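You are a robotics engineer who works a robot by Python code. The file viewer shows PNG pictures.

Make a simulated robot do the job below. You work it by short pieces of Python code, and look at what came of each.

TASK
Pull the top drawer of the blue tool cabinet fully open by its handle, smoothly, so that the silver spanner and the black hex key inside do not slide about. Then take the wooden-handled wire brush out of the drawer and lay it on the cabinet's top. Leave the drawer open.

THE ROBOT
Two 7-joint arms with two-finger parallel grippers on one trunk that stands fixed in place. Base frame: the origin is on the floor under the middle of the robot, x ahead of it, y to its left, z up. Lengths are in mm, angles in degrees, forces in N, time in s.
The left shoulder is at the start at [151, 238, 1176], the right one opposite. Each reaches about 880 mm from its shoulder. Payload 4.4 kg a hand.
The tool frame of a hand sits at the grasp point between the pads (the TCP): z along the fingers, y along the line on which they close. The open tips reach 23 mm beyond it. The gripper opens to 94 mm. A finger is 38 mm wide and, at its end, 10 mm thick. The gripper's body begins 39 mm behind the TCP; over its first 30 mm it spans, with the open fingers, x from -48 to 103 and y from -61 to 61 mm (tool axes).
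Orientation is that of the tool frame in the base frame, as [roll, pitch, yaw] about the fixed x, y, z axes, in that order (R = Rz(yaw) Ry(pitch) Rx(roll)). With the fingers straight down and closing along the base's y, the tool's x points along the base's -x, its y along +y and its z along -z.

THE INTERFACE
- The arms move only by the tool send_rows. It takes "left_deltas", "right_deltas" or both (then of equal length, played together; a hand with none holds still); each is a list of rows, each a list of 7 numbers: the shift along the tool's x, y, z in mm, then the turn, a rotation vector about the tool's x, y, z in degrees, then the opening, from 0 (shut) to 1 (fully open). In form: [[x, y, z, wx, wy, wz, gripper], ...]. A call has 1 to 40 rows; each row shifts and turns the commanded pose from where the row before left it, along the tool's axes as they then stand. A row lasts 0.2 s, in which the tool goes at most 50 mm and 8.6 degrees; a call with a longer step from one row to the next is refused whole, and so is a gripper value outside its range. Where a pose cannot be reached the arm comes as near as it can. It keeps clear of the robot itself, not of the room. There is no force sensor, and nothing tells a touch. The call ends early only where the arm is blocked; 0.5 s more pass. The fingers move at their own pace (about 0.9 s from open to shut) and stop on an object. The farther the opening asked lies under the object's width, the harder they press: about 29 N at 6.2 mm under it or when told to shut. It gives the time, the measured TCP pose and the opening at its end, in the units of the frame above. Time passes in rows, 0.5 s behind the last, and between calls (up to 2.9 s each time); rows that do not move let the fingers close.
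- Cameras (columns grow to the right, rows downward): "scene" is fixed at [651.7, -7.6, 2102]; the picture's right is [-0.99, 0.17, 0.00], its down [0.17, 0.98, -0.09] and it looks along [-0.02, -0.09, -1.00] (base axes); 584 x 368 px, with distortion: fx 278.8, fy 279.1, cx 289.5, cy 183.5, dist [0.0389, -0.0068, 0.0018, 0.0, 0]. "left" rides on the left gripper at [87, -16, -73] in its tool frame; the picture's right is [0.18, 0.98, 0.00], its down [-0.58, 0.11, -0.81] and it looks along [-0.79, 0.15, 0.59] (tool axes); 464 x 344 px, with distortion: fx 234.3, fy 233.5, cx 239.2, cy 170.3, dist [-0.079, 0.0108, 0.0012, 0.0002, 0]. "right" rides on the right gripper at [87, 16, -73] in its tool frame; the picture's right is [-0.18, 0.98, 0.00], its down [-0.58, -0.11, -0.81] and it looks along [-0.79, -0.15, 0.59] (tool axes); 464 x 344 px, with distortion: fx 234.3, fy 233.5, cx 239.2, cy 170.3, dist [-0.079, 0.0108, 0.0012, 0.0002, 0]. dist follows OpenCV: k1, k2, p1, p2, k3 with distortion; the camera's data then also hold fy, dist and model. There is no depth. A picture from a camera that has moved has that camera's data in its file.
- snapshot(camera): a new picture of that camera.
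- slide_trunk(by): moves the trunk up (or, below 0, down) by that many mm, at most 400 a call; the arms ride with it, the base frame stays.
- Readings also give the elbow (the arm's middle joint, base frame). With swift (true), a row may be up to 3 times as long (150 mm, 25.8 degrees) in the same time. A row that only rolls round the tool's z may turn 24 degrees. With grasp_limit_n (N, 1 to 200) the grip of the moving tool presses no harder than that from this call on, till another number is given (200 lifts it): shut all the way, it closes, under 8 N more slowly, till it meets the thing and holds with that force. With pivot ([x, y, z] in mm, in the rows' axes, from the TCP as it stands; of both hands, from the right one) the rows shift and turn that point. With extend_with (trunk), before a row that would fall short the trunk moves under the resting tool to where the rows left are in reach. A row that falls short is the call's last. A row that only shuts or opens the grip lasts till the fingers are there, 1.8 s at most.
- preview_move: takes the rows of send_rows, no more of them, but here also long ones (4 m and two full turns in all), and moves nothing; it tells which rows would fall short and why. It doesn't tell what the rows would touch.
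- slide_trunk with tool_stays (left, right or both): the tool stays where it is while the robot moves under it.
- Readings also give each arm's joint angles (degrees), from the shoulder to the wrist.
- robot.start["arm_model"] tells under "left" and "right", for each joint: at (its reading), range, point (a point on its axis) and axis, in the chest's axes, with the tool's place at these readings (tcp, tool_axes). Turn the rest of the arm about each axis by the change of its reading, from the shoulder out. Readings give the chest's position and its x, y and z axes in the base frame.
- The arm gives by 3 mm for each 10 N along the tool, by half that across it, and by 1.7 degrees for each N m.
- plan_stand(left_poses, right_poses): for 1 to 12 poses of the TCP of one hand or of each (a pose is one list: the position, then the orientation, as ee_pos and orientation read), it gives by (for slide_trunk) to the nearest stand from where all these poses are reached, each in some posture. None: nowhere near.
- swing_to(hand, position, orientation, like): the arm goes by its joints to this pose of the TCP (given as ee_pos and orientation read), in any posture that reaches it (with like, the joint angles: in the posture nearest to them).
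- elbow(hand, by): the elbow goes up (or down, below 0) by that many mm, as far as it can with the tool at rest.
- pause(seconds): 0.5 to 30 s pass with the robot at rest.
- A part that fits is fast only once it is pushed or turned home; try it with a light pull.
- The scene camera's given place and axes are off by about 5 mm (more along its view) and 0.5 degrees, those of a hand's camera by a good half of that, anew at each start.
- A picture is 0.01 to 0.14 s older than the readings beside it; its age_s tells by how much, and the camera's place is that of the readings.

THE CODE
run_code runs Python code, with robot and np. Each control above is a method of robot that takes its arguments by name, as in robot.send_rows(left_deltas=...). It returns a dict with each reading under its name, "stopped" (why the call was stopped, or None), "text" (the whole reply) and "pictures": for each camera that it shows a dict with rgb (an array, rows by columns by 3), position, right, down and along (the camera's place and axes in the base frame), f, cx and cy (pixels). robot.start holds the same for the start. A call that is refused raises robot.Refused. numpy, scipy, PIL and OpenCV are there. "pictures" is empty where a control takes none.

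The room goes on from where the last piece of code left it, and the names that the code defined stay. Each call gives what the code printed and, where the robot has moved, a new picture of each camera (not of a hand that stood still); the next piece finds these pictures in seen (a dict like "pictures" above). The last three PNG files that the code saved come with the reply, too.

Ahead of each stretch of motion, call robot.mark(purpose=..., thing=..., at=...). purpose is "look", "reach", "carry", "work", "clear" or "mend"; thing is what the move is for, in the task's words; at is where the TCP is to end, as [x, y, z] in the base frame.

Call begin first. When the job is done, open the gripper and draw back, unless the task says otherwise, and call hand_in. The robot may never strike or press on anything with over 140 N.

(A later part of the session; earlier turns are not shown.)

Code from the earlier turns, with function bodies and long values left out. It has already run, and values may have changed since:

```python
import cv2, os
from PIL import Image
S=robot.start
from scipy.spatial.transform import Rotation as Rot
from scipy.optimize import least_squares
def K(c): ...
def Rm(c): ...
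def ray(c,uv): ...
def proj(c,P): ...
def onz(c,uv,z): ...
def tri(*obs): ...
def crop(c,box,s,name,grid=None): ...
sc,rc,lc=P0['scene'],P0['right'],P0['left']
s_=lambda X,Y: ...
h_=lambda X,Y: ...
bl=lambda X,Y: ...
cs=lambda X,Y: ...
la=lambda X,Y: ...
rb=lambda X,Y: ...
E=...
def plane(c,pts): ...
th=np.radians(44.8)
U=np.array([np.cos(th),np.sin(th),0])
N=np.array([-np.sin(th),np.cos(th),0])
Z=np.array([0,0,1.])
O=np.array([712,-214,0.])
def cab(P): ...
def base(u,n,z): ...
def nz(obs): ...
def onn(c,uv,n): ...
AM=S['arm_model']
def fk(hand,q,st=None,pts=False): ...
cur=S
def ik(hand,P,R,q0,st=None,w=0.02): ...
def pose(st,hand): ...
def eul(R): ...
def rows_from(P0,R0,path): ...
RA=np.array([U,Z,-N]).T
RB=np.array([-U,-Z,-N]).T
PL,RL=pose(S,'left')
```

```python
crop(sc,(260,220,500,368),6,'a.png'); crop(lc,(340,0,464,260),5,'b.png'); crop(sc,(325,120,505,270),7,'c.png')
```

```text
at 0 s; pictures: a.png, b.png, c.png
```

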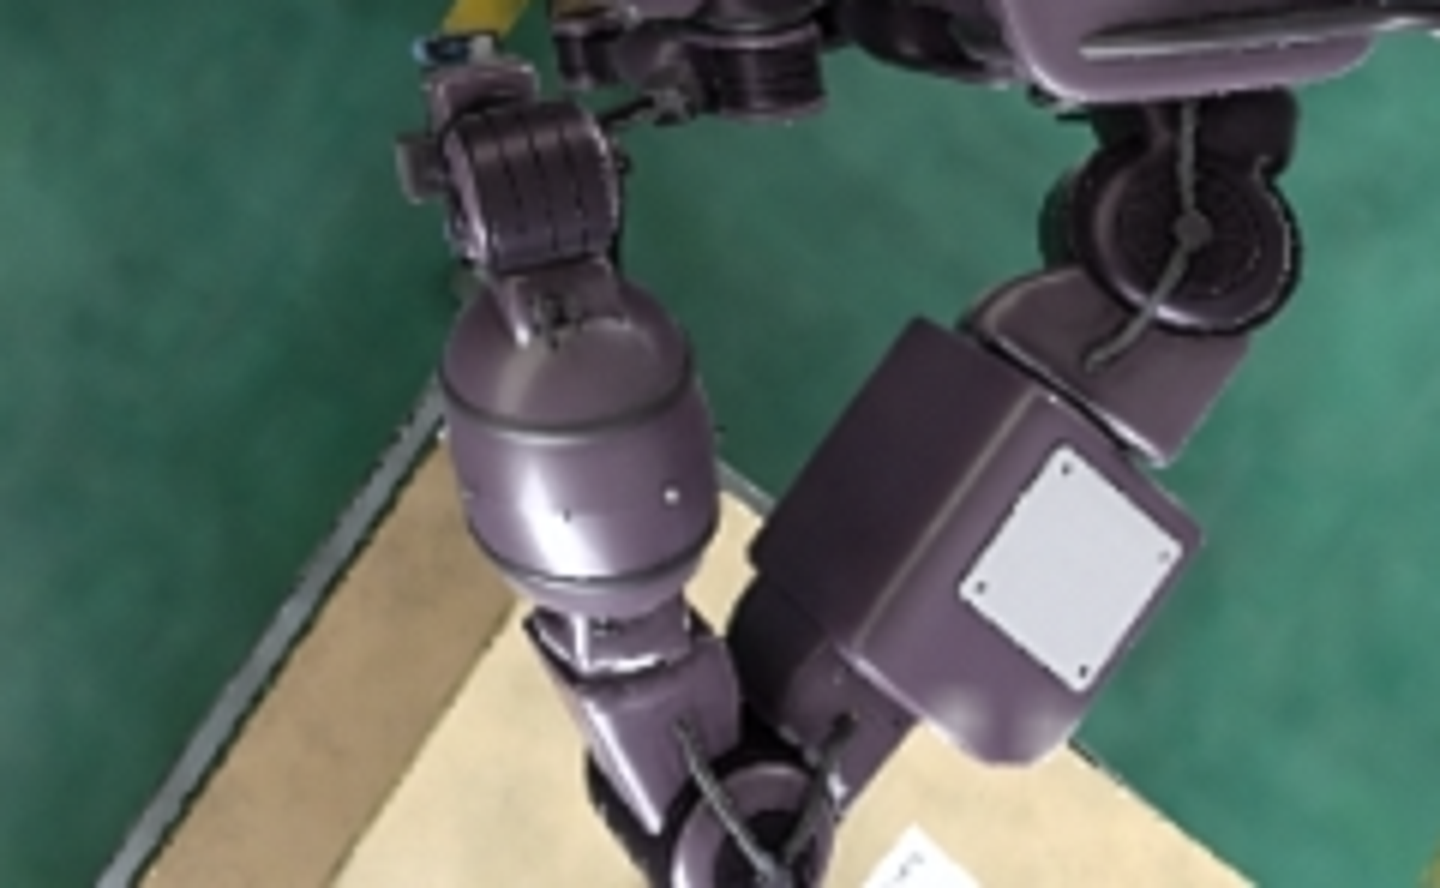

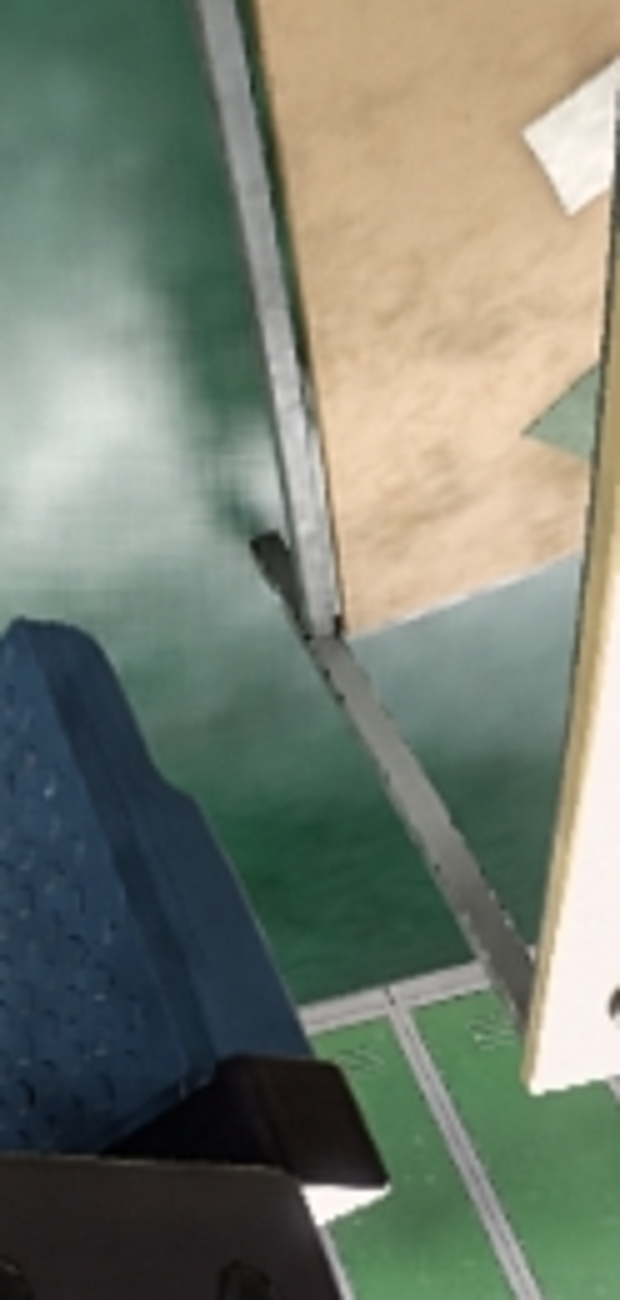

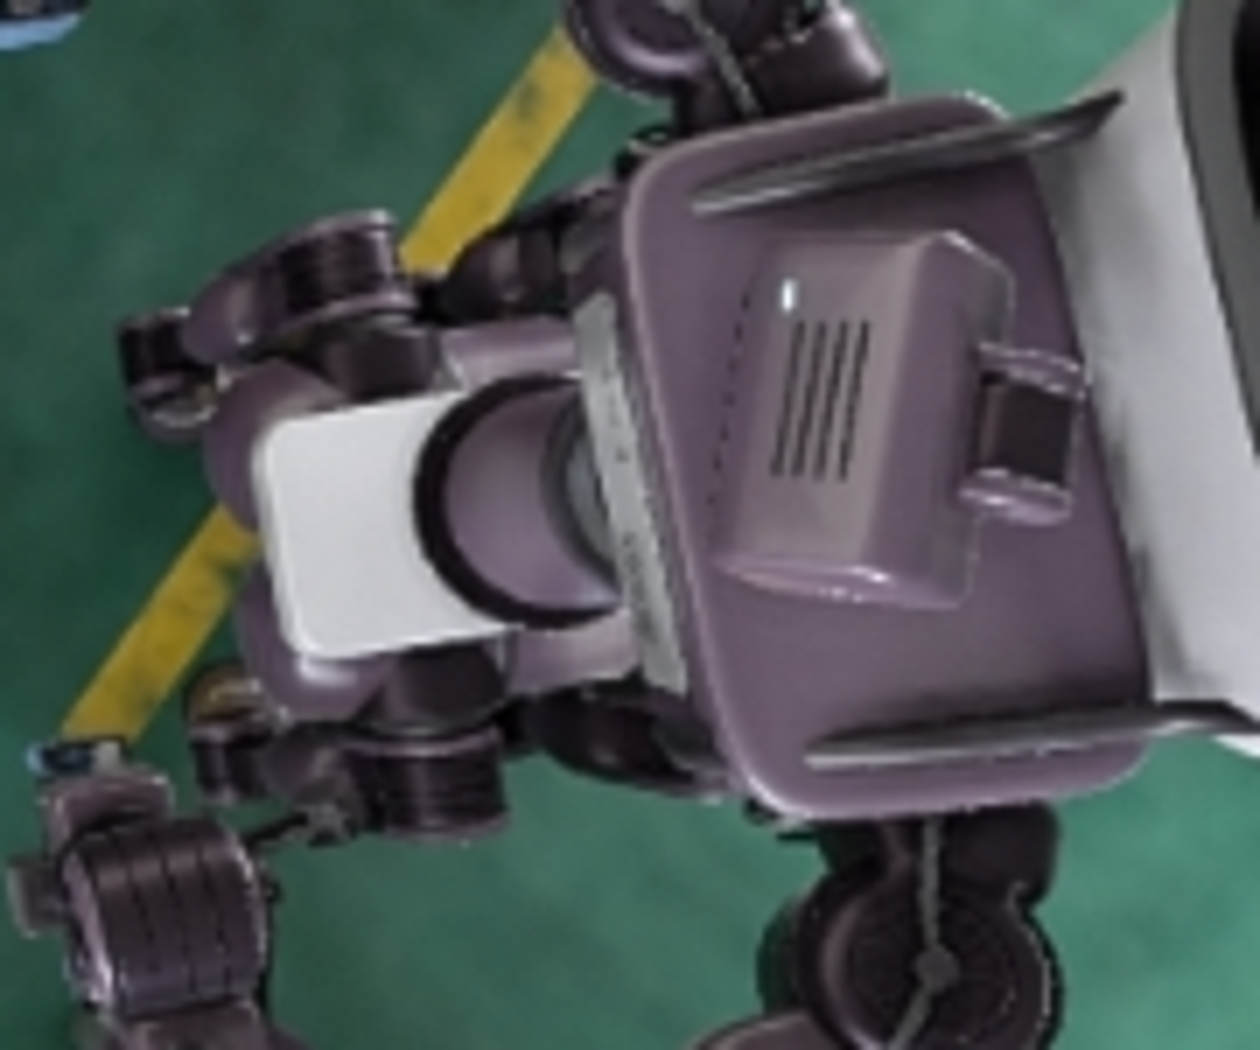

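```python
sa=lambda X,Y:((X+.5)/6-.5+260,(Y+.5)/6-.5+220)
lb=lambda X,Y:((X+.5)/5-.5+340,(Y+.5)/5-.5)
print(nz([(sc,sa(520,600)),(sc,sa(335,885)),(lc,lb(532,1090)),(lc,lb(612,600))]))
for z in (750,800,850,900,950):
    print(z,cab(np.array([onz(sc,sa(*p),z) for p in [(520,600),(335,885),(725,490),(1260,885)]])),cab(np.array([onz(lc,lb(*p),z) for p in [(532,1090),(612,600)]])))
```

```text
(array([658.3, 851.5]), array([ 0.1, -0.1,  0.4, -0.4]))
750 [[ 362.4  696.3  750. ]
 [ 611.4  696.5  750. ]
 [ 203.   778.9  750. ]
 [ 203.3 1251.   750. ]] [[1419.2  718.9  750. ]
 [ 672.8  720.2  750. ]]
800 [[ 352.8  677.5  800. ]
 [ 592.5  677.7  800. ]
 [ 199.3  757.1  800. ]
 [ 199.6 1211.7  800. ]] [[1264.   688.8  800. ]
 [ 600.7  689.9  800. ]]
850 [[ 343.2  658.7  850. ]
 [ 573.7  659.   850. ]
 [ 195.6  735.3  850. ]
 [ 195.9 1172.5  850. ]] [[1108.8  658.7  850. ]
 [ 528.6  659.7  850. ]]
900 [[ 333.6  640.   900. ]
 [ 554.9  640.2  900. ]
 [ 191.8  713.4  900. ]
 [ 192.2 1133.2  900. ]] [[953.7 628.6 900. ]
 [456.5 629.4 900. ]]
950 [[ 324.   621.2  950. ]
 [ 536.1  621.4  950. ]
 [ 188.1  691.6  950. ]
 [ 188.4 1093.9  950. ]] [[798.5 598.5 950. ]
 [384.4 599.2 950. ]]
at 0 s; pictures: none, as the robot has not moved
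```

```python
from scipy.spatial.transform import Slerp
def ease(s): return s*s*(3-2*s)
def bez(pts,s):
    pts=[np.array(p,float) for p in pts]
    while len(pts)>1: pts=[a*(1-s)+b*s for a,b in zip(pts[:-1],pts[1:])]
    return pts[0]
def curve(pts,R0,R1,g0,g1,n,rot_span=(0,1),g_span=(0,1),ez=ease):
    sl=Slerp([0,1],Rot.from_matrix([R0,R1]));out=[]
    for i in range(1,n+1):
        s=ez(i/n);f=lambda sp:min(1,max(0,(s-sp[0])/(sp[1]-sp[0])))
        out.append((bez(pts,s),sl(f(rot_span)).as_matrix(),g0+(g1-g0)*f(g_span)))
    return out
def mx(rows): r=np.array(rows);return np.linalg.norm(r[:,:3],axis=1).max().round(1),np.linalg.norm(r[:,3:6],axis=1).max().round(1)
print(cab(PL))
for u in (0,25,50,75):
    path=curve([PL,base(u+30,300,960),base(u,110,917.5)],RL,RB,1,.6,18)
    path+=[(base(u,38,917.5),RB,.6)]+[(base(u,38+d,917.5),RB,.6) for d in range(40,441,40)]
    rows=rows_from(PL,RL,path)
    r=robot.preview_move(left_deltas=rows);print(u,mx(rows[:18]),r['text'])
print({k:v for k,v in r.items() if k!='pictures'})
```

```text
[  95.6  398.6 1125.9]
0 (np.float64(30.7), np.float64(8.2)) left hand would fall short: row 19, 20 (row 19: the arm would meet the robot's body; short by 69.0 mm and 0.0 degrees; another posture of the arm reaches the last pose; with extend_with the robot looks for a place from which the rows are in reach)
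25 (np.float64(30.1), np.float64(8.2)) every row is in reach
50 (np.float64(29.8), np.float64(8.2)) every row is in reach
75 (np.float64(29.6), np.float64(8.2)) every row is in reach
{'stopped': None, 'text': 'every row is in reach', 'every row is in reach': ''}
at 0 s; pictures: scene
```

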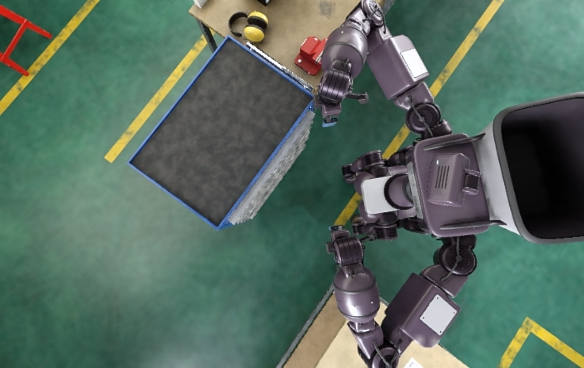

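```python
def dbench(p):
    c=cab(p);return np.linalg.norm([max(0,195-c[0]),max(0,659-c[1]),max(0,c[2]-851)])
u=35
path=curve([PL,base(u+10,250,990),base(u,105,917.5)],RL,RB,1,.6,18)
full=path+[(base(u,38,917.5),RB,.6)]+[(base(u,38+d,917.5),RB,.6) for d in range(40,441,40)]
print(robot.preview_move(left_deltas=rows_from(PL,RL,full))['text'])
q=np.array(S['left_joint angles'])
for P,R,g in full:
    q,e=ik('left',P,R,q);J=fk('left',q,pts=True)[2]
    sh,el,wr=J[1],J[3],J[5];ax=(wr-sh)/np.linalg.norm(wr-sh)
    worst=min(dbench(sh+Rot.from_rotvec(ax*a).apply(el-sh)) for a in np.linspace(0,6.28,90))
    print(cab(P),q,round(e,1),cab(el),round(dbench(el)),round(worst))
```

```text
every row is in reach
[  94.7  396.  1123.5] [ 91.5  61.7 -48.  126.8 -78.  104.2 -92.9] 0.0 [ 293.2  666.9 1189.8] 339 178
[  92.1  388.5 1116.7] [ 90.4  61.2 -47.9 126.9 -80.  102.  -92.2] 0.0 [ 293.2  665.6 1183.2] 332 172
[  88.3  376.6 1106.1] [ 88.8  60.3 -47.8 127.  -83.1  98.6 -91. ] 0.0 [ 293.   663.7 1172.5] 322 162
[  83.4  361.2 1092.6] [ 86.5  59.1 -47.8 127.2 -87.4  94.2 -89.5] 0.0 [ 292.2  661.4 1157.9] 307 150
[  77.9  342.7 1076.9] [ 83.8  57.6 -47.9 127.3 -92.9  89.  -87.5] 0.0 [ 290.5  658.9 1139.4] 288 134
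[  72.1  321.8 1059.7] [ 80.6  55.6 -48.1 127.1 -99.6  83.3 -85.2] 0.0 [ 287.3  656.2 1117.1] 266 117
[  66.2  299.1 1041.7] [  77.    53.2  -48.3  126.6 -107.4   77.2  -82.6] 0.0 [ 281.9  653.3 1091. ] 240 99
[  60.4  275.3 1023.6] [  73.1   50.3  -48.6  125.6 -116.    71.   -79.9] 0.0 [ 273.4  650.2 1061.2] 210 82
[  55.1  250.9 1005.9] [  68.8   46.7  -48.6  123.8 -125.3   64.8  -77.2] 0.0 [ 260.8  646.9 1028.3] 178 71
[ 50.4 226.6 989. ] [  64.5   42.6  -48.3  121.3 -134.7   58.7  -74.8] 0.0 [243.4 643.4 993.4] 143 62
[ 46.3 202.9 973.4] [  60.2   37.9  -47.4  118.  -143.8   52.5  -72.8] 0.0 [220.9 639.6 958.2] 109 58
[ 42.9 180.4 959.4] [  56.1   32.8  -46.1  114.1 -152.2   46.1  -71.3] 0.0 [193.8 635.2 925.2] 78 59
[ 40.2 159.8 947.1] [  52.4   27.5  -44.4  109.7 -159.4   39.8  -70.4] 0.0 [163.8 630.  896.4] 62 62
[ 38.2 141.7 936.8] [  45.8   17.9  -37.3  105.1 -161.    35.3  -80.3] 0.0 [104.1 623.8 854. ] 98 68
[ 36.7 126.5 928.6] [  42.2   10.9  -32.8  100.9 -161.    30.2  -87.8] 0.0 [ 59.6 615.3 834. ] 142 76
[ 35.7 114.9 922.5] [  40.8    7.   -30.8   97.4 -161.    25.3  -91.3] 0.0 [ 35.3 607.8 827.1] 168 84
[ 35.2 107.6 918.8] [  40.3    4.9  -29.9   95.1 -161.    21.9  -92.8] 0.0 [ 23.2 602.8 824.9] 181 90
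[ 35.  105.  917.5] [  40.2    4.2  -29.6   94.3 -161.    20.6  -93.2] 0.0 [ 19.5 600.9 824.4] 185 92
[ 35.   38.  917.5] [  49.2   -0.3  -28.9   79.8 -160.6   15.6  -93.2] 0.0 [ 20.9 540.8 853.8] 210 156
[ 35.   78.  917.5] [  43.7    2.4  -29.4   88.8 -161.    18.9  -93.2] 0.0 [ 20.1 576.7 834.7] 193 116
[ 35.  118.  917.5] [  38.6    5.2  -29.8   96.8 -161.    21.4  -93.2] 0.0 [ 19.4 612.7 820.2] 182 82
[ 35.  158.  917.5] [  33.8    8.3  -30.   104.1 -160.7   23.2  -93. ] 0.0 [ 18.9 649.4 809.6] 176 56
[ 35.  198.  917.5] [  29.2   11.5  -30.1  110.8 -160.2   24.3  -92.9] 0.0 [ 18.6 687.1 802.9] 176 47
[ 35.  238.  917.5] [  24.7   15.1  -29.9  117.  -159.4   24.8  -92.7] 0.0 [ 18.4 726.1 800. ] 177 44
[ 35.  278.  917.5] [  20.1   18.9  -29.5  122.6 -158.4   24.5  -92.5] 0.0 [ 18.4 766.6 801.4] 177 45
[ 35.  318.  917.5] [  15.5   23.2  -28.8  127.7 -157.3   23.4  -92.3] 0.0 [ 18.4 808.8 807.7] 177 51
[ 35.  358.  917.5] [  10.5   27.8  -27.9  132.3 -155.9   21.3  -92.1] 0.0 [ 18.6 852.5 819.6] 176 61
[ 35.  398.  917.5] [   5.3   32.9  -26.5  136.2 -154.5   18.   -91.8] 0.0 [ 18.9 897.5 838.3] 176 78
[ 35.  438.  917.5] [  -0.4   38.4  -24.9  139.5 -153.1   13.5  -91.5] 0.0 [ 19.3 942.6 864.8] 176 101
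[ 35.  478.  917.5] [ -14.8    6.1   -2.8  141.  -104.5   45.2 -152.1] 2.6 [-189.6  888.3  828.9] 385 132
at 0 s; pictures: scene
```

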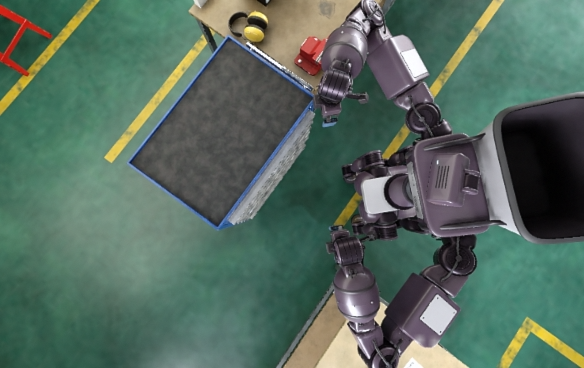

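```python
def chk(path,hand='left',q0=None,verbose=True):
    q=np.array(cur[hand+'_joint angles'] if q0 is None else q0);o=[]
    for P,R,g in path:
        q,e=ik(hand,P,R,q);J=fk(hand,q,pts=True)[2]
        sh,el,wr=J[1],J[3],J[5];ax=(wr-sh)/np.linalg.norm(wr-sh)
        worst=min(dbench(sh+Rot.from_rotvec(ax*a).apply(el-sh)) for a in np.linspace(0,6.28,90))
        o.append((dbench(el),worst,e))
        if verbose: print(cab(P),q,round(e,1),cab(el),round(dbench(el)),round(worst))
    return np.array(o)
u=35
path=curve([PL,base(u+15,230,1110),base(u,130,1010),base(u,95,917.5)],RL,RB,1,.6,22,rot_span=(0,.85))
o=chk(path)
full=path+[(base(u,38,917.5),RB,.6)]+[(base(u,38+d,917.5),RB,.6) for d in range(40,441,40)]
print(mx(rows_from(PL,RL,path)),robot.preview_move(left_deltas=rows_from(PL,RL,full))['text'])
```

```text
[  94.7  395.6 1125.6] [ 91.8  61.6 -48.  126.6 -77.7 104.5 -92.9] 0.0 [ 293.   665.8 1191. ] 340 181
[  92.4  387.  1124.7] [ 91.6  60.8 -47.8 126.  -78.9 103.1 -92.3] 0.0 [ 292.5  661.5 1188.1] 337 181
[  88.9  373.5 1122.8] [ 91.2  59.6 -47.6 125.3 -80.8 100.8 -91.4] 0.0 [ 291.6  655.1 1183.1] 332 182
[  84.3  356.1 1119.9] [ 90.5  58.1 -47.4 124.4 -83.6  97.8 -90.1] 0.0 [ 290.3  647.4 1175.8] 325 182
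[  79.1  335.7 1115.5] [ 89.5  56.3 -47.2 123.6 -87.2  94.  -88.5] 0.0 [ 288.5  639.  1166. ] 316 179
[  73.6  313.1 1109.3] [ 88.1  54.4 -47.1 122.7 -91.7  89.5 -86.6] 0.0 [ 286.   630.7 1153.2] 304 174
[  67.9  289.3 1101.3] [ 86.2  52.2 -47.1 122.  -97.2  84.5 -84.4] 0.0 [ 282.7  622.8 1137.2] 288 167
[  62.3  265.1 1091.3] [  83.8   49.9  -47.1  121.3 -103.8   79.1  -81.8] 0.0 [ 278.2  615.8 1117.5] 270 156
[  57.1  241.2 1079.3] [  80.9   47.3  -47.2  120.5 -111.3   73.4  -79. ] 0.0 [ 271.9  609.9 1093.9] 248 143
[  52.4  218.2 1065.6] [  77.4   44.4  -47.3  119.5 -119.9   67.6  -75.9] 0.0 [ 263.   605.1 1066.1] 222 129
[  48.2  196.7 1050.4] [  73.4   41.   -47.1  118.1 -129.2   61.9  -72.8] 0.0 [ 250.3  601.8 1034.2] 192 115
[  44.7  177.  1034.2] [  68.8   37.1  -46.6  116.2 -138.9   56.1  -70.1] 0.0 [232.7 600.  998.8] 159 103
[  41.8  159.5 1017.4] [  63.9   32.7  -45.5  113.8 -148.6   50.2  -67.8] 0.0 [209.4 599.8 961.7] 126 93
[  39.5  144.3 1000.4] [  58.8   27.8  -43.9  110.7 -157.8   43.8  -66.2] 0.0 [180.3 600.9 925.3] 95 87
[ 37.8 131.3 983.9] [  48.9   15.9  -34.6  106.9 -161.    39.6  -79.2] 0.0 [104.3 600.5 862.9] 109 85
[ 36.6 120.7 968.4] [  42.5    6.6  -28.6  102.9 -161.    32.9  -90.4] 0.0 [ 39.8 597.6 832.5] 167 86
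[ 35.8 112.2 954.2] [  40.6    3.4  -27.5   99.4 -161.    26.8  -93.5] 0.0 [ 17.6 596.1 825.7] 188 90
[ 35.4 105.6 941.8] [  40.8    3.3  -28.    96.9 -160.8   24.6  -93.9] 0.0 [ 17.1 594.4 826.3] 189 94
[ 35.1 100.8 931.6] [  41.     3.2  -28.5   94.9 -160.6   22.7  -94.2] 0.0 [ 17.  593.1 826.7] 190 97
[ 35.   97.6 924. ] [  41.1    3.2  -28.8   93.5 -160.4   21.3  -94.3] 0.0 [ 17.1 592.3 827.1] 190 99
[ 35.   95.6 919.2] [  41.2    3.2  -29.1   92.6 -160.3   20.5  -94.5] 0.0 [ 17.2 591.8 827.3] 190 101
[ 35.   95.  917.5] [  41.3    3.2  -29.2   92.3 -160.2   20.2  -94.5] 0.0 [ 17.3 591.7 827.4] 190 101
(np.float64(27.2), np.float64(7.9)) every row is in reach
at 0 s; pictures: scene
```

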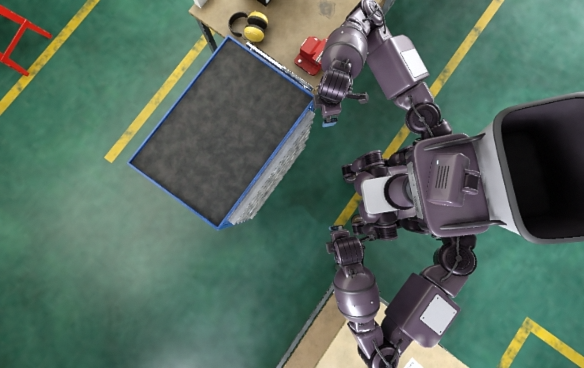

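```python
u0=35
path=curve([PL,base(u0+10,200,1120),base(u0,100,1030),base(u0,92,917.5)],RL,RB,1,.6,21,rot_span=(0,.87))
o=chk(path,verbose=False);print(o.min(0),o.max(0))
rows=rows_from(PL,RL,path);print(mx(rows))
pv=robot.preview_move(left_deltas=rows)['text'];print(pv)
if pv.startswith('every') and o[:,1].min()>90:
    robot.mark(purpose='reach',thing='handle of the top drawer',at=[float(x) for x in path[-1][0]])
    cur=robot.send_rows(left_deltas=rows);print(cur['text'])
    print(cab(cur['left_ee_pos']),cab(cur['left_elbow']))
```

```text
[108.5 101.5   0. ] [340.  188.9   0. ]
(np.float64(30.1), np.float64(8.1))
every row is in reach
clock: 4.7
left_ee_pos: [673.3, -123.9, 917.5]
left_orientation: [-90.1, 0.3, -135.3]
left_gripper_width: 57.3
left_joint angles: [40.2, 0.4, -26.1, 91.6, -154.2, 21.4, -104.1]
left_elbow: [301.4, 202.5, 827.7]
right_ee_pos: [475.0, -312.7, 1211.3]
right_orientation: [-179.9, -0.1, 179.9]
right_gripper_width: 93.9
right_joint angles: [74.5, 88.2, -20.7, 124.7, -64.8, 113.2, -117.4]
right_elbow: [307.4, -578.0, 1224.9]
left joints allow a turn about the tool's z of: [80.0, -10.0]
trunk travel left (down, up): [-175.0, 213.0]
chest position: [103.8, 1.2, 1167.5]
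chest axes: [[0.9579, 0.0001, -0.287], [0.0, 1.0, 0.0002], [0.287, -0.0002, 0.9579]]
[ 36.   91.2 917.5] [  2.1 584.9 827.7]
at 5 s; pictures: scene, left
```

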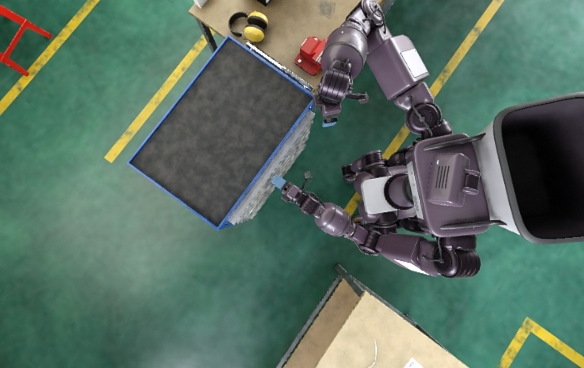

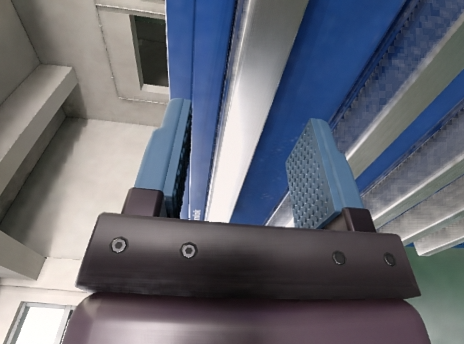

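```python
l1=seen['left'];s1=seen['scene']
im=l1['rgb'].copy().astype(np.uint8)
big=cv2.resize(im,None,fx=4,fy=4,interpolation=cv2.INTER_CUBIC)
def draw(big,c,pts,s,col,off=(0,0)):
    for p in proj(c,pts): cv2.circle(big,(int(round((p[0]-off[0]+.5)*s-.5)),int(round((p[1]-off[1]+.5)*s-.5))),2,col,-1)
for (n,z),col in [((9.4,970.3),(255,0,0)),((12.3,933.5),(255,255,0)),((44.5,929.9),(0,255,0)),((43.6,904.2),(255,0,255))]:
    draw(big,l1,[base(u,n,z) for u in range(-30,300,15)],4,col)
Image.fromarray(big[:1000,500:1700]).save('a.png')
print(cab(l1['position']))
```

```text
[-50.1 163.4 934.9]
at 5 s; pictures: a.png
```

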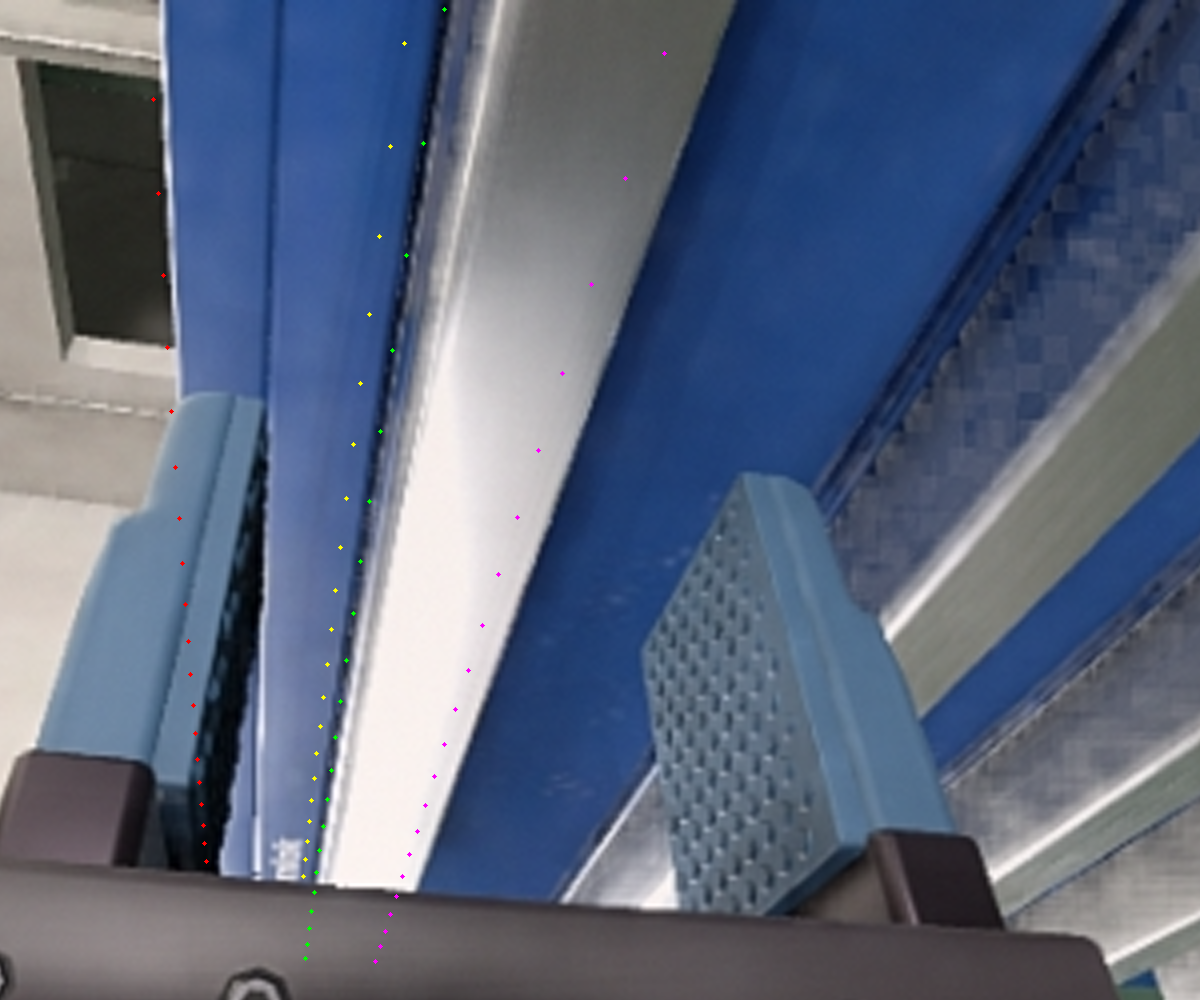

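```python
a4=lambda X,Y:((X+500+.5)/4-.5,(Y+.5)/4-.5)
E1={'rimfront':[a4(165,20),a4(180,385)],'h_topback':[a4(450,10),a4(325,860)],'h_topfront':[a4(499,10),a4(378,560)],'h_botfront':[a4(735,10),a4(420,885)]}
for k,p in E1.items():
    a,b=E[k]
    print(k,'all',nz([(lc,x) for x in a]+[(rc,x) for x in b]+[(l1,x) for x in p]),'R+l1',nz([(rc,x) for x in b]+[(l1,x) for x in p])[0],'L+l1',nz([(lc,x) for x in a]+[(l1,x) for x in p])[0])
    o,nn=plane(l1,p);print('   dir',np.degrees(np.arctan2(-nn[0],nn[1]))%180)
print('2nd top',[onn(l1,a4(*p),40) for p in [(1195,255),(890,635)]],'bot',[onn(l1,a4(*p),40) for p in [(1195,440),(925,715)]])
# fingertip check in tool frame
Pc,Rc=pose(cur,'left')
def tool_on(c,uv,ax,val,P,R):
    o,d=ray(c,uv);o=R.T@(o-P);d=R.T@d;return o+d*(val-o[ax])/d[ax]
print('upper tip corner',tool_on(l1,a4(263,402),2,23,Pc,Rc),'lower tip near',tool_on(l1,a4(745,475),2,23,Pc,Rc),'lower tip far',tool_on(l1,a4(643,655),2,23,Pc,Rc))
print('start: ',tool_on(lc,h_(448,285),2,23,PL,RL),tool_on(lc,h_(1030,372),2,23,PL,RL),tool_on(lc,h_(941,497),2,23,PL,RL))
PR,RR=pose(S,'right')
print('right: ',tool_on(rc,h_(441,352),2,23,PR,RR),tool_on(rc,h_(523,473),2,23,PR,RR),tool_on(rc,h_(991,267),2,23,PR,RR))
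print(Rc.T@(l1['position']-Pc),RL.T@(lc['position']-PL),RR.T@(rc['position']-PR))
crop(s1,(250,150,330,215),14,'b.png')
big=np.array(Image.open('b.png'));draw(big,s1,[Pc+Rc@np.array([x,-38,23]) for x in (-15,0,15)],14,(255,0,0),(250,150));draw(big,s1,[base(u,42,926) for u in range(-100,150,15)],14,(0,255,0),(250,150));draw(big,s1,[base(u,9,969) for u in range(-100,150,15)],14,(255,255,0),(250,150));Image.fromarray(big).save('b.png')
```

```text
rimfront all (array([  8.1, 968.8]), array([ 1.4, -0.1,  1. , -1.9, -0.5, -0.3])) R+l1 [  8.4 968.4] L+l1 [  6.5 968.8]
   dir 45.783112661773835
h_topback all (array([  8.5, 928.3]), array([ 3.3,  1.8, -1.4, -1.3, -0.8, -2.5])) R+l1 [  9.2 926.7] L+l1 [  0.3 926.2]
   dir 52.38548472957342
h_topfront all (array([ 42.2, 926.3]), array([ 1.2,  2.3, -0.4, -1.4, -2.6,  0.3])) R+l1 [ 42.8 925.2] L+l1 [ 36.8 924.8]
   dir 27.39052766804241
h_botfront all (array([ 40.9, 899. ]), array([ 2.9,  2.2, -0.6, -1.4, -1.8, -1.8])) R+l1 [ 41.4 897.3] L+l1 [ 28.9 893.4]
   dir 44.78720434587575
2nd top [array([ -5.9,  40. , 819.7]), array([ 81.7,  40. , 817.8])] bot [array([ 22.9,  40. , 793.2]), array([107.7,  40. , 792.8])]
upper tip corner [ 11.8 -28.1  23. ] lower tip near [11.9 35.  23. ] lower tip far [-27.8  34.8  23. ]
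start:  [ 10.  -45.2  23. ] [ 9.9 58.1 23. ] [-28.8  58.   23. ]
right:  [ 14.5 -49.8  23. ] [-21.  -48.9  23. ] [14.6 46.2 23. ]
[ 86.2 -17.7 -72.1] [ 85.1 -14.3 -73.3] [ 87.8  14.8 -74.7]
at 5 s; pictures: b.png
```

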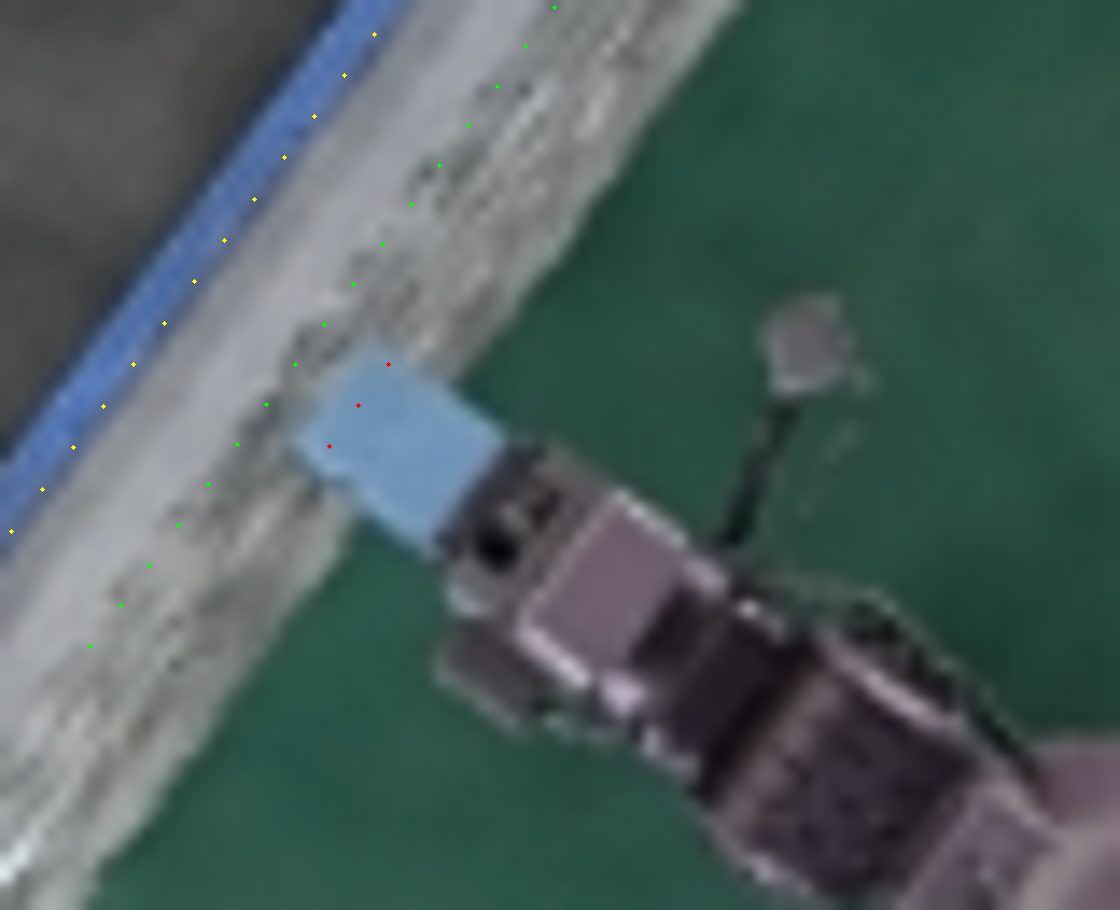

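```python
cmdL=path[-1][:2]
zg=914.3
path=curve([cmdL[0],base(u0,65,zg),base(u0,38,zg)],RB,RB,.6,.5,7)+[(base(u0,38,zg),RB,0)]
robot.mark(purpose='reach',thing='handle of the top drawer',at=[float(x) for x in path[-1][0]])
cur=robot.send_rows(left_deltas=rows_from(*cmdL,path));print(cur['text']);cmdL=path[-1][:2]
print(cab(cur['left_ee_pos']),cab(cur['left_elbow']))
```

```text
clock: 7.2
left_ee_pos: [710.5, -161.0, 915.6]
left_orientation: [-89.8, -0.1, -135.3]
left_gripper_width: 24.0
left_joint angles: [47.0, -3.9, -24.0, 79.7, -149.7, 17.3, -109.9]
left_elbow: [331.2, 163.3, 848.5]
right_ee_pos: [475.1, -312.4, 1211.0]
right_orientation: [-179.9, -0.2, 179.9]
right_gripper_width: 93.9
right_joint angles: [74.5, 88.2, -20.6, 124.7, -64.8, 113.2, -117.4]
right_elbow: [307.4, -578.0, 1224.9]
left joints allow a turn about the tool's z of: [80.0, 0.0]
trunk travel left (down, up): [-175.0, 213.0]
chest position: [104.1, 1.4, 1167.1]
chest axes: [[0.9576, 0.0, -0.2881], [0.0, 1.0, 0.0], [0.2881, 0.0, 0.9576]]
[ 36.3  38.7 915.6] [ -4.3 536.  848.5]
at 7 s; pictures: scene, left
```

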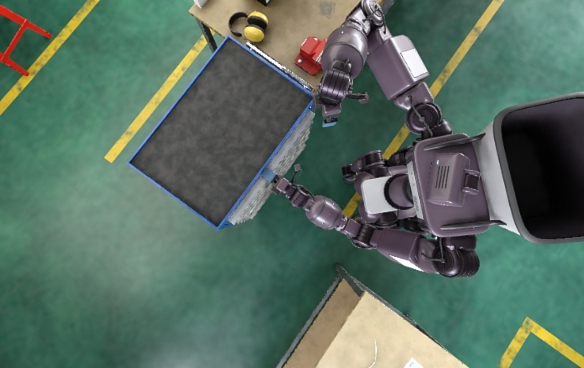

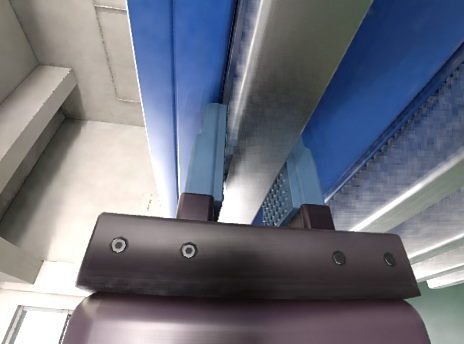

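```python
steps=[1,2,3,4,5,6,8,10,12,14]+[15]*7+[14,12,10,7,4,2,1]
d=np.cumsum(steps);zg=915.3
path=[(base(u0,38+x,914.3+min(1,x/10)),RB,0) for x in d]
rows=rows_from(*cmdL,path);pv=robot.preview_move(left_deltas=rows)['text'];print(pv)
if pv.startswith('every'):
    robot.mark(purpose='work',thing='top drawer',at=[float(x) for x in path[-1][0]])
    cur=robot.send_rows(left_deltas=rows);print(cur['text']);cmdL=path[-1][:2]
    print(cab(cmdL[0]),cab(cur['left_ee_pos']),cab(cur['left_elbow']))
    s2=robot.snapshot(camera='scene')['pictures']['scene'];r2=robot.snapshot(camera='right')['pictures']['right']
    crop(s2,(210,80,410,280),6,'a.png');crop(r2,(100,0,464,220),3,'b.png')
```

```text
every row is in reach
clock: 12.3
left_ee_pos: [556.9, -7.6, 915.4]
left_orientation: [-89.8, 0.0, -135.4]
left_gripper_width: 24.1
left_joint angles: [18.7, 9.5, -24.1, 119.3, -145.9, 28.5, -111.9]
left_elbow: [176.1, 282.9, 788.6]
right_ee_pos: [475.0, -312.8, 1211.4]
right_orientation: [-179.9, -0.1, 179.9]
right_gripper_width: 93.9
right_joint angles: [74.5, 88.2, -20.6, 124.7, -64.7, 113.2, -117.3]
right_elbow: [307.4, -578.0, 1224.9]
left joints allow a turn about the tool's z of: [80.0, -50.0]
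trunk travel left (down, up): [-175.0, 213.0]
chest position: [104.2, 1.1, 1167.2]
chest axes: [[0.9576, 0.0001, -0.288], [0.0, 1.0, 0.0003], [0.288, -0.0002, 0.9576]]
[ 35.  258.  915.3] [ 35.4 255.7 915.4] [-30.1 730.2 788.6]
at 12 s; pictures: scene, left, a.png, b.png
```

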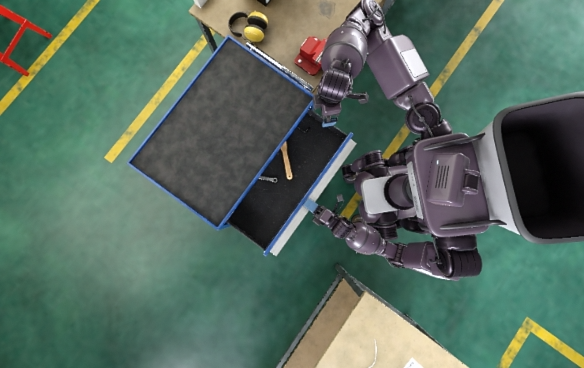

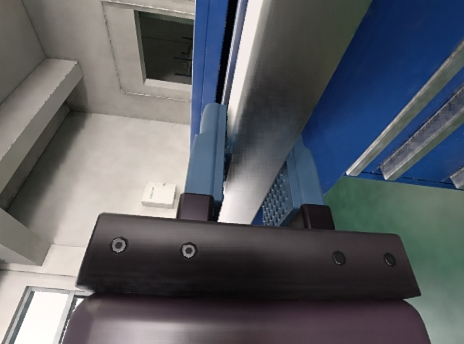

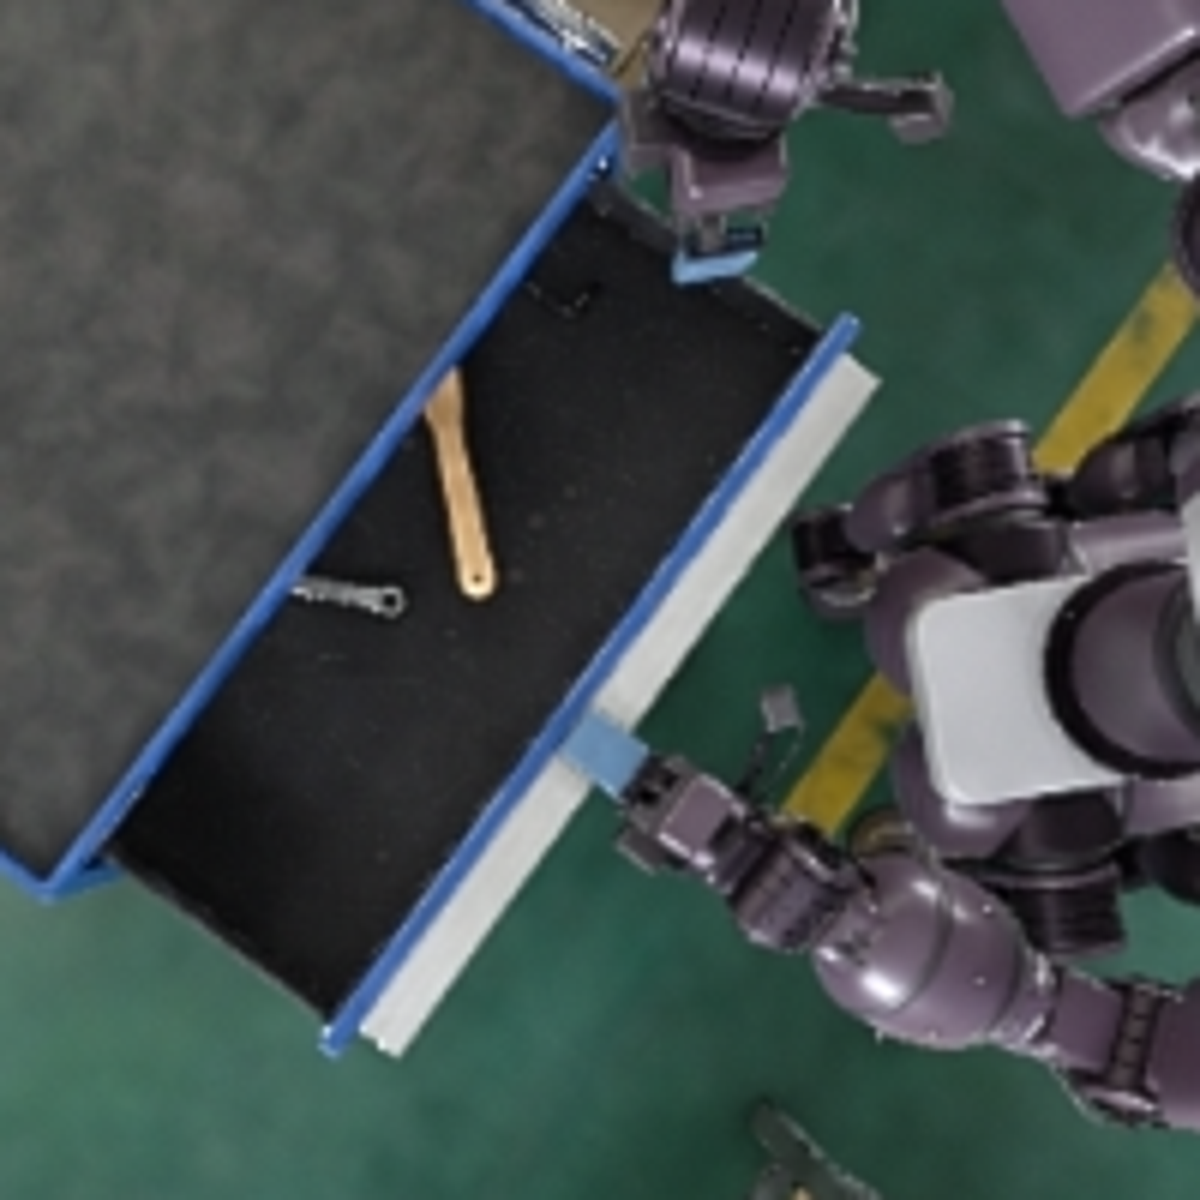

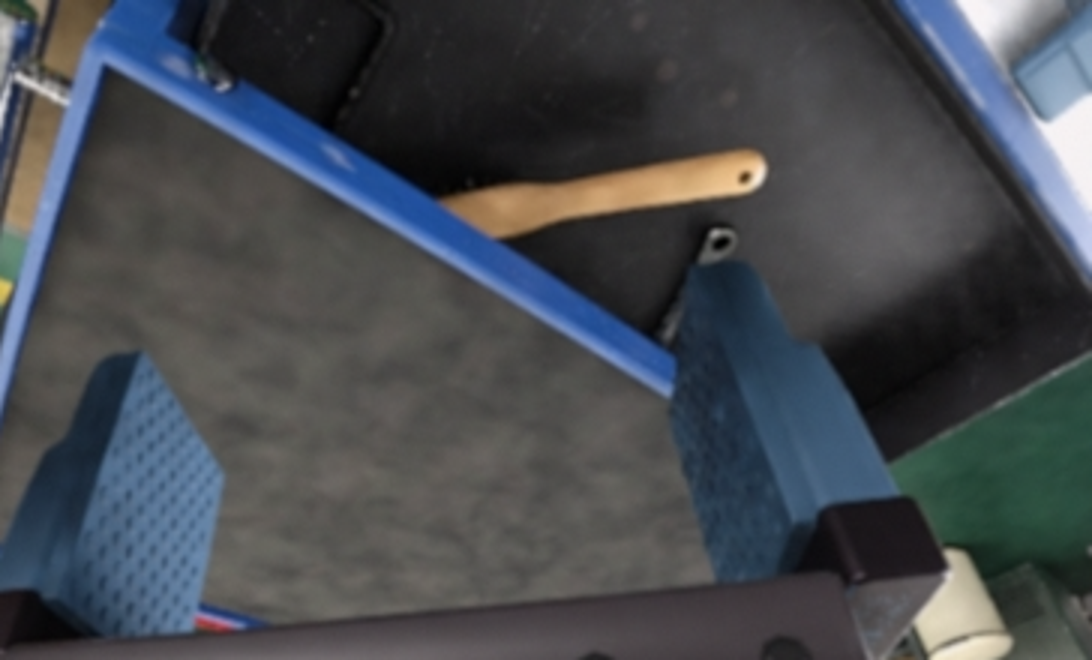

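```python
c6=lambda X,Y:((X+.5)/6-.5+210,(Y+.5)/6-.5+80)
c3=lambda X,Y:((X+.5)/3-.5+100,(Y+.5)/3-.5)
for nm,a,b in [('brush hole',(478,578),(745,177)),('spanner hole',(391,601),(720,243)),('hex corner',(572,314),(388,20)),('brush at rim',(442,392),(480,215))]:
    P,e=tri((s2,c6(*a)),(r2,c3(*b)));print(nm,cab(P),e)
print('front panel',[cab(onz(s2,c6(*p),930)) for p in [(850,316),(330,1052),(880,380),(398,1056)]])
for z in (400,500,600,700,800,900): print(z,onz(s2,c6(918,605),z),cab(onz(s2,c6(918,605),z)),onz(s2,c6(955,800),z))
```

```text
brush hole [-13.  107.3 887.7] [2.5, 2.5]
spanner hole [ 36.1  62.1 855.7] [2.6, 2.6]
hex corner [-224.6   43.4  843.4] [1.7, 1.7]
brush at rim [-115.9   -4.9  868.6] [5.2, 5.2]
front panel [array([-316.6,  214.3,  930. ]), array([315.3, 215. , 930. ]), array([-290.7,  257.9,  930. ]), array([290.4, 254.5, 930. ])]
400 [ 181.7 -103.5  400. ] [-298.4  452.1  400. ] [183.2  96.5 400. ]
500 [209.3 -97.8 500. ] [-274.8  436.6  500. ] [210.7  90.3 500. ]
600 [237.  -92.2 600. ] [-251.3  421.2  600. ] [238.2  84.2 600. ]
700 [264.6 -86.6 700. ] [-227.7  405.7  700. ] [265.8  78.1 700. ]
800 [292.2 -80.9 800. ] [-204.1  390.2  800. ] [293.3  72.  800. ]
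900 [319.8 -75.3 900. ] [-180.6  374.8  900. ] [320.8  65.9 900. ]
at 12 s; pictures: none, as the robot has not moved
```

```python
def pull(steps):
    global cur,cmdL
    n0=cab(cmdL[0])[1]
    path=[(base(u0,n0+x,zg),RB,0) for x in np.cumsum(steps)]
    rows=rows_from(*cmdL,path)
    cur=robot.send_rows(left_deltas=rows);cmdL=path[-1][:2]
    m=cab(cur['left_ee_pos']);lag=cab(cmdL[0])[1]-m[1]
    print(cur['stopped'],'cmd',cab(cmdL[0]),'meas',m,'lag',round(lag,1),'w',cur['left_gripper_width'],cur['left_orientation'],'elbow',cab(cur['left_elbow']),cur['left_joint angles'])
    return lag
robot.mark(purpose='work',thing='top drawer',at=[float(x) for x in base(u0,38+295,zg)])
pull([1,3,5,7,9,10,10,9,8,6,4,2,1])
s3=robot.snapshot(camera='scene')['pictures']['scene'];r3=robot.snapshot(camera='right')['pictures']['right']
crop(s3,(210,80,410,280),6,'a.png');crop(r3,(100,0,464,220),3,'b.png')
```

```text
None cmd [ 35.  333.  915.3] meas [ 35.5 331.2 916.6] lag 1.8 w 24.1 [-89.8, 0.0, -135.4] elbow [-31.8 816.  798.5] [10.1, 17.6, -23.4, 128.9, -142.0, 26.6, -111.8]
at 15 s; pictures: scene, left, a.png, b.png
```

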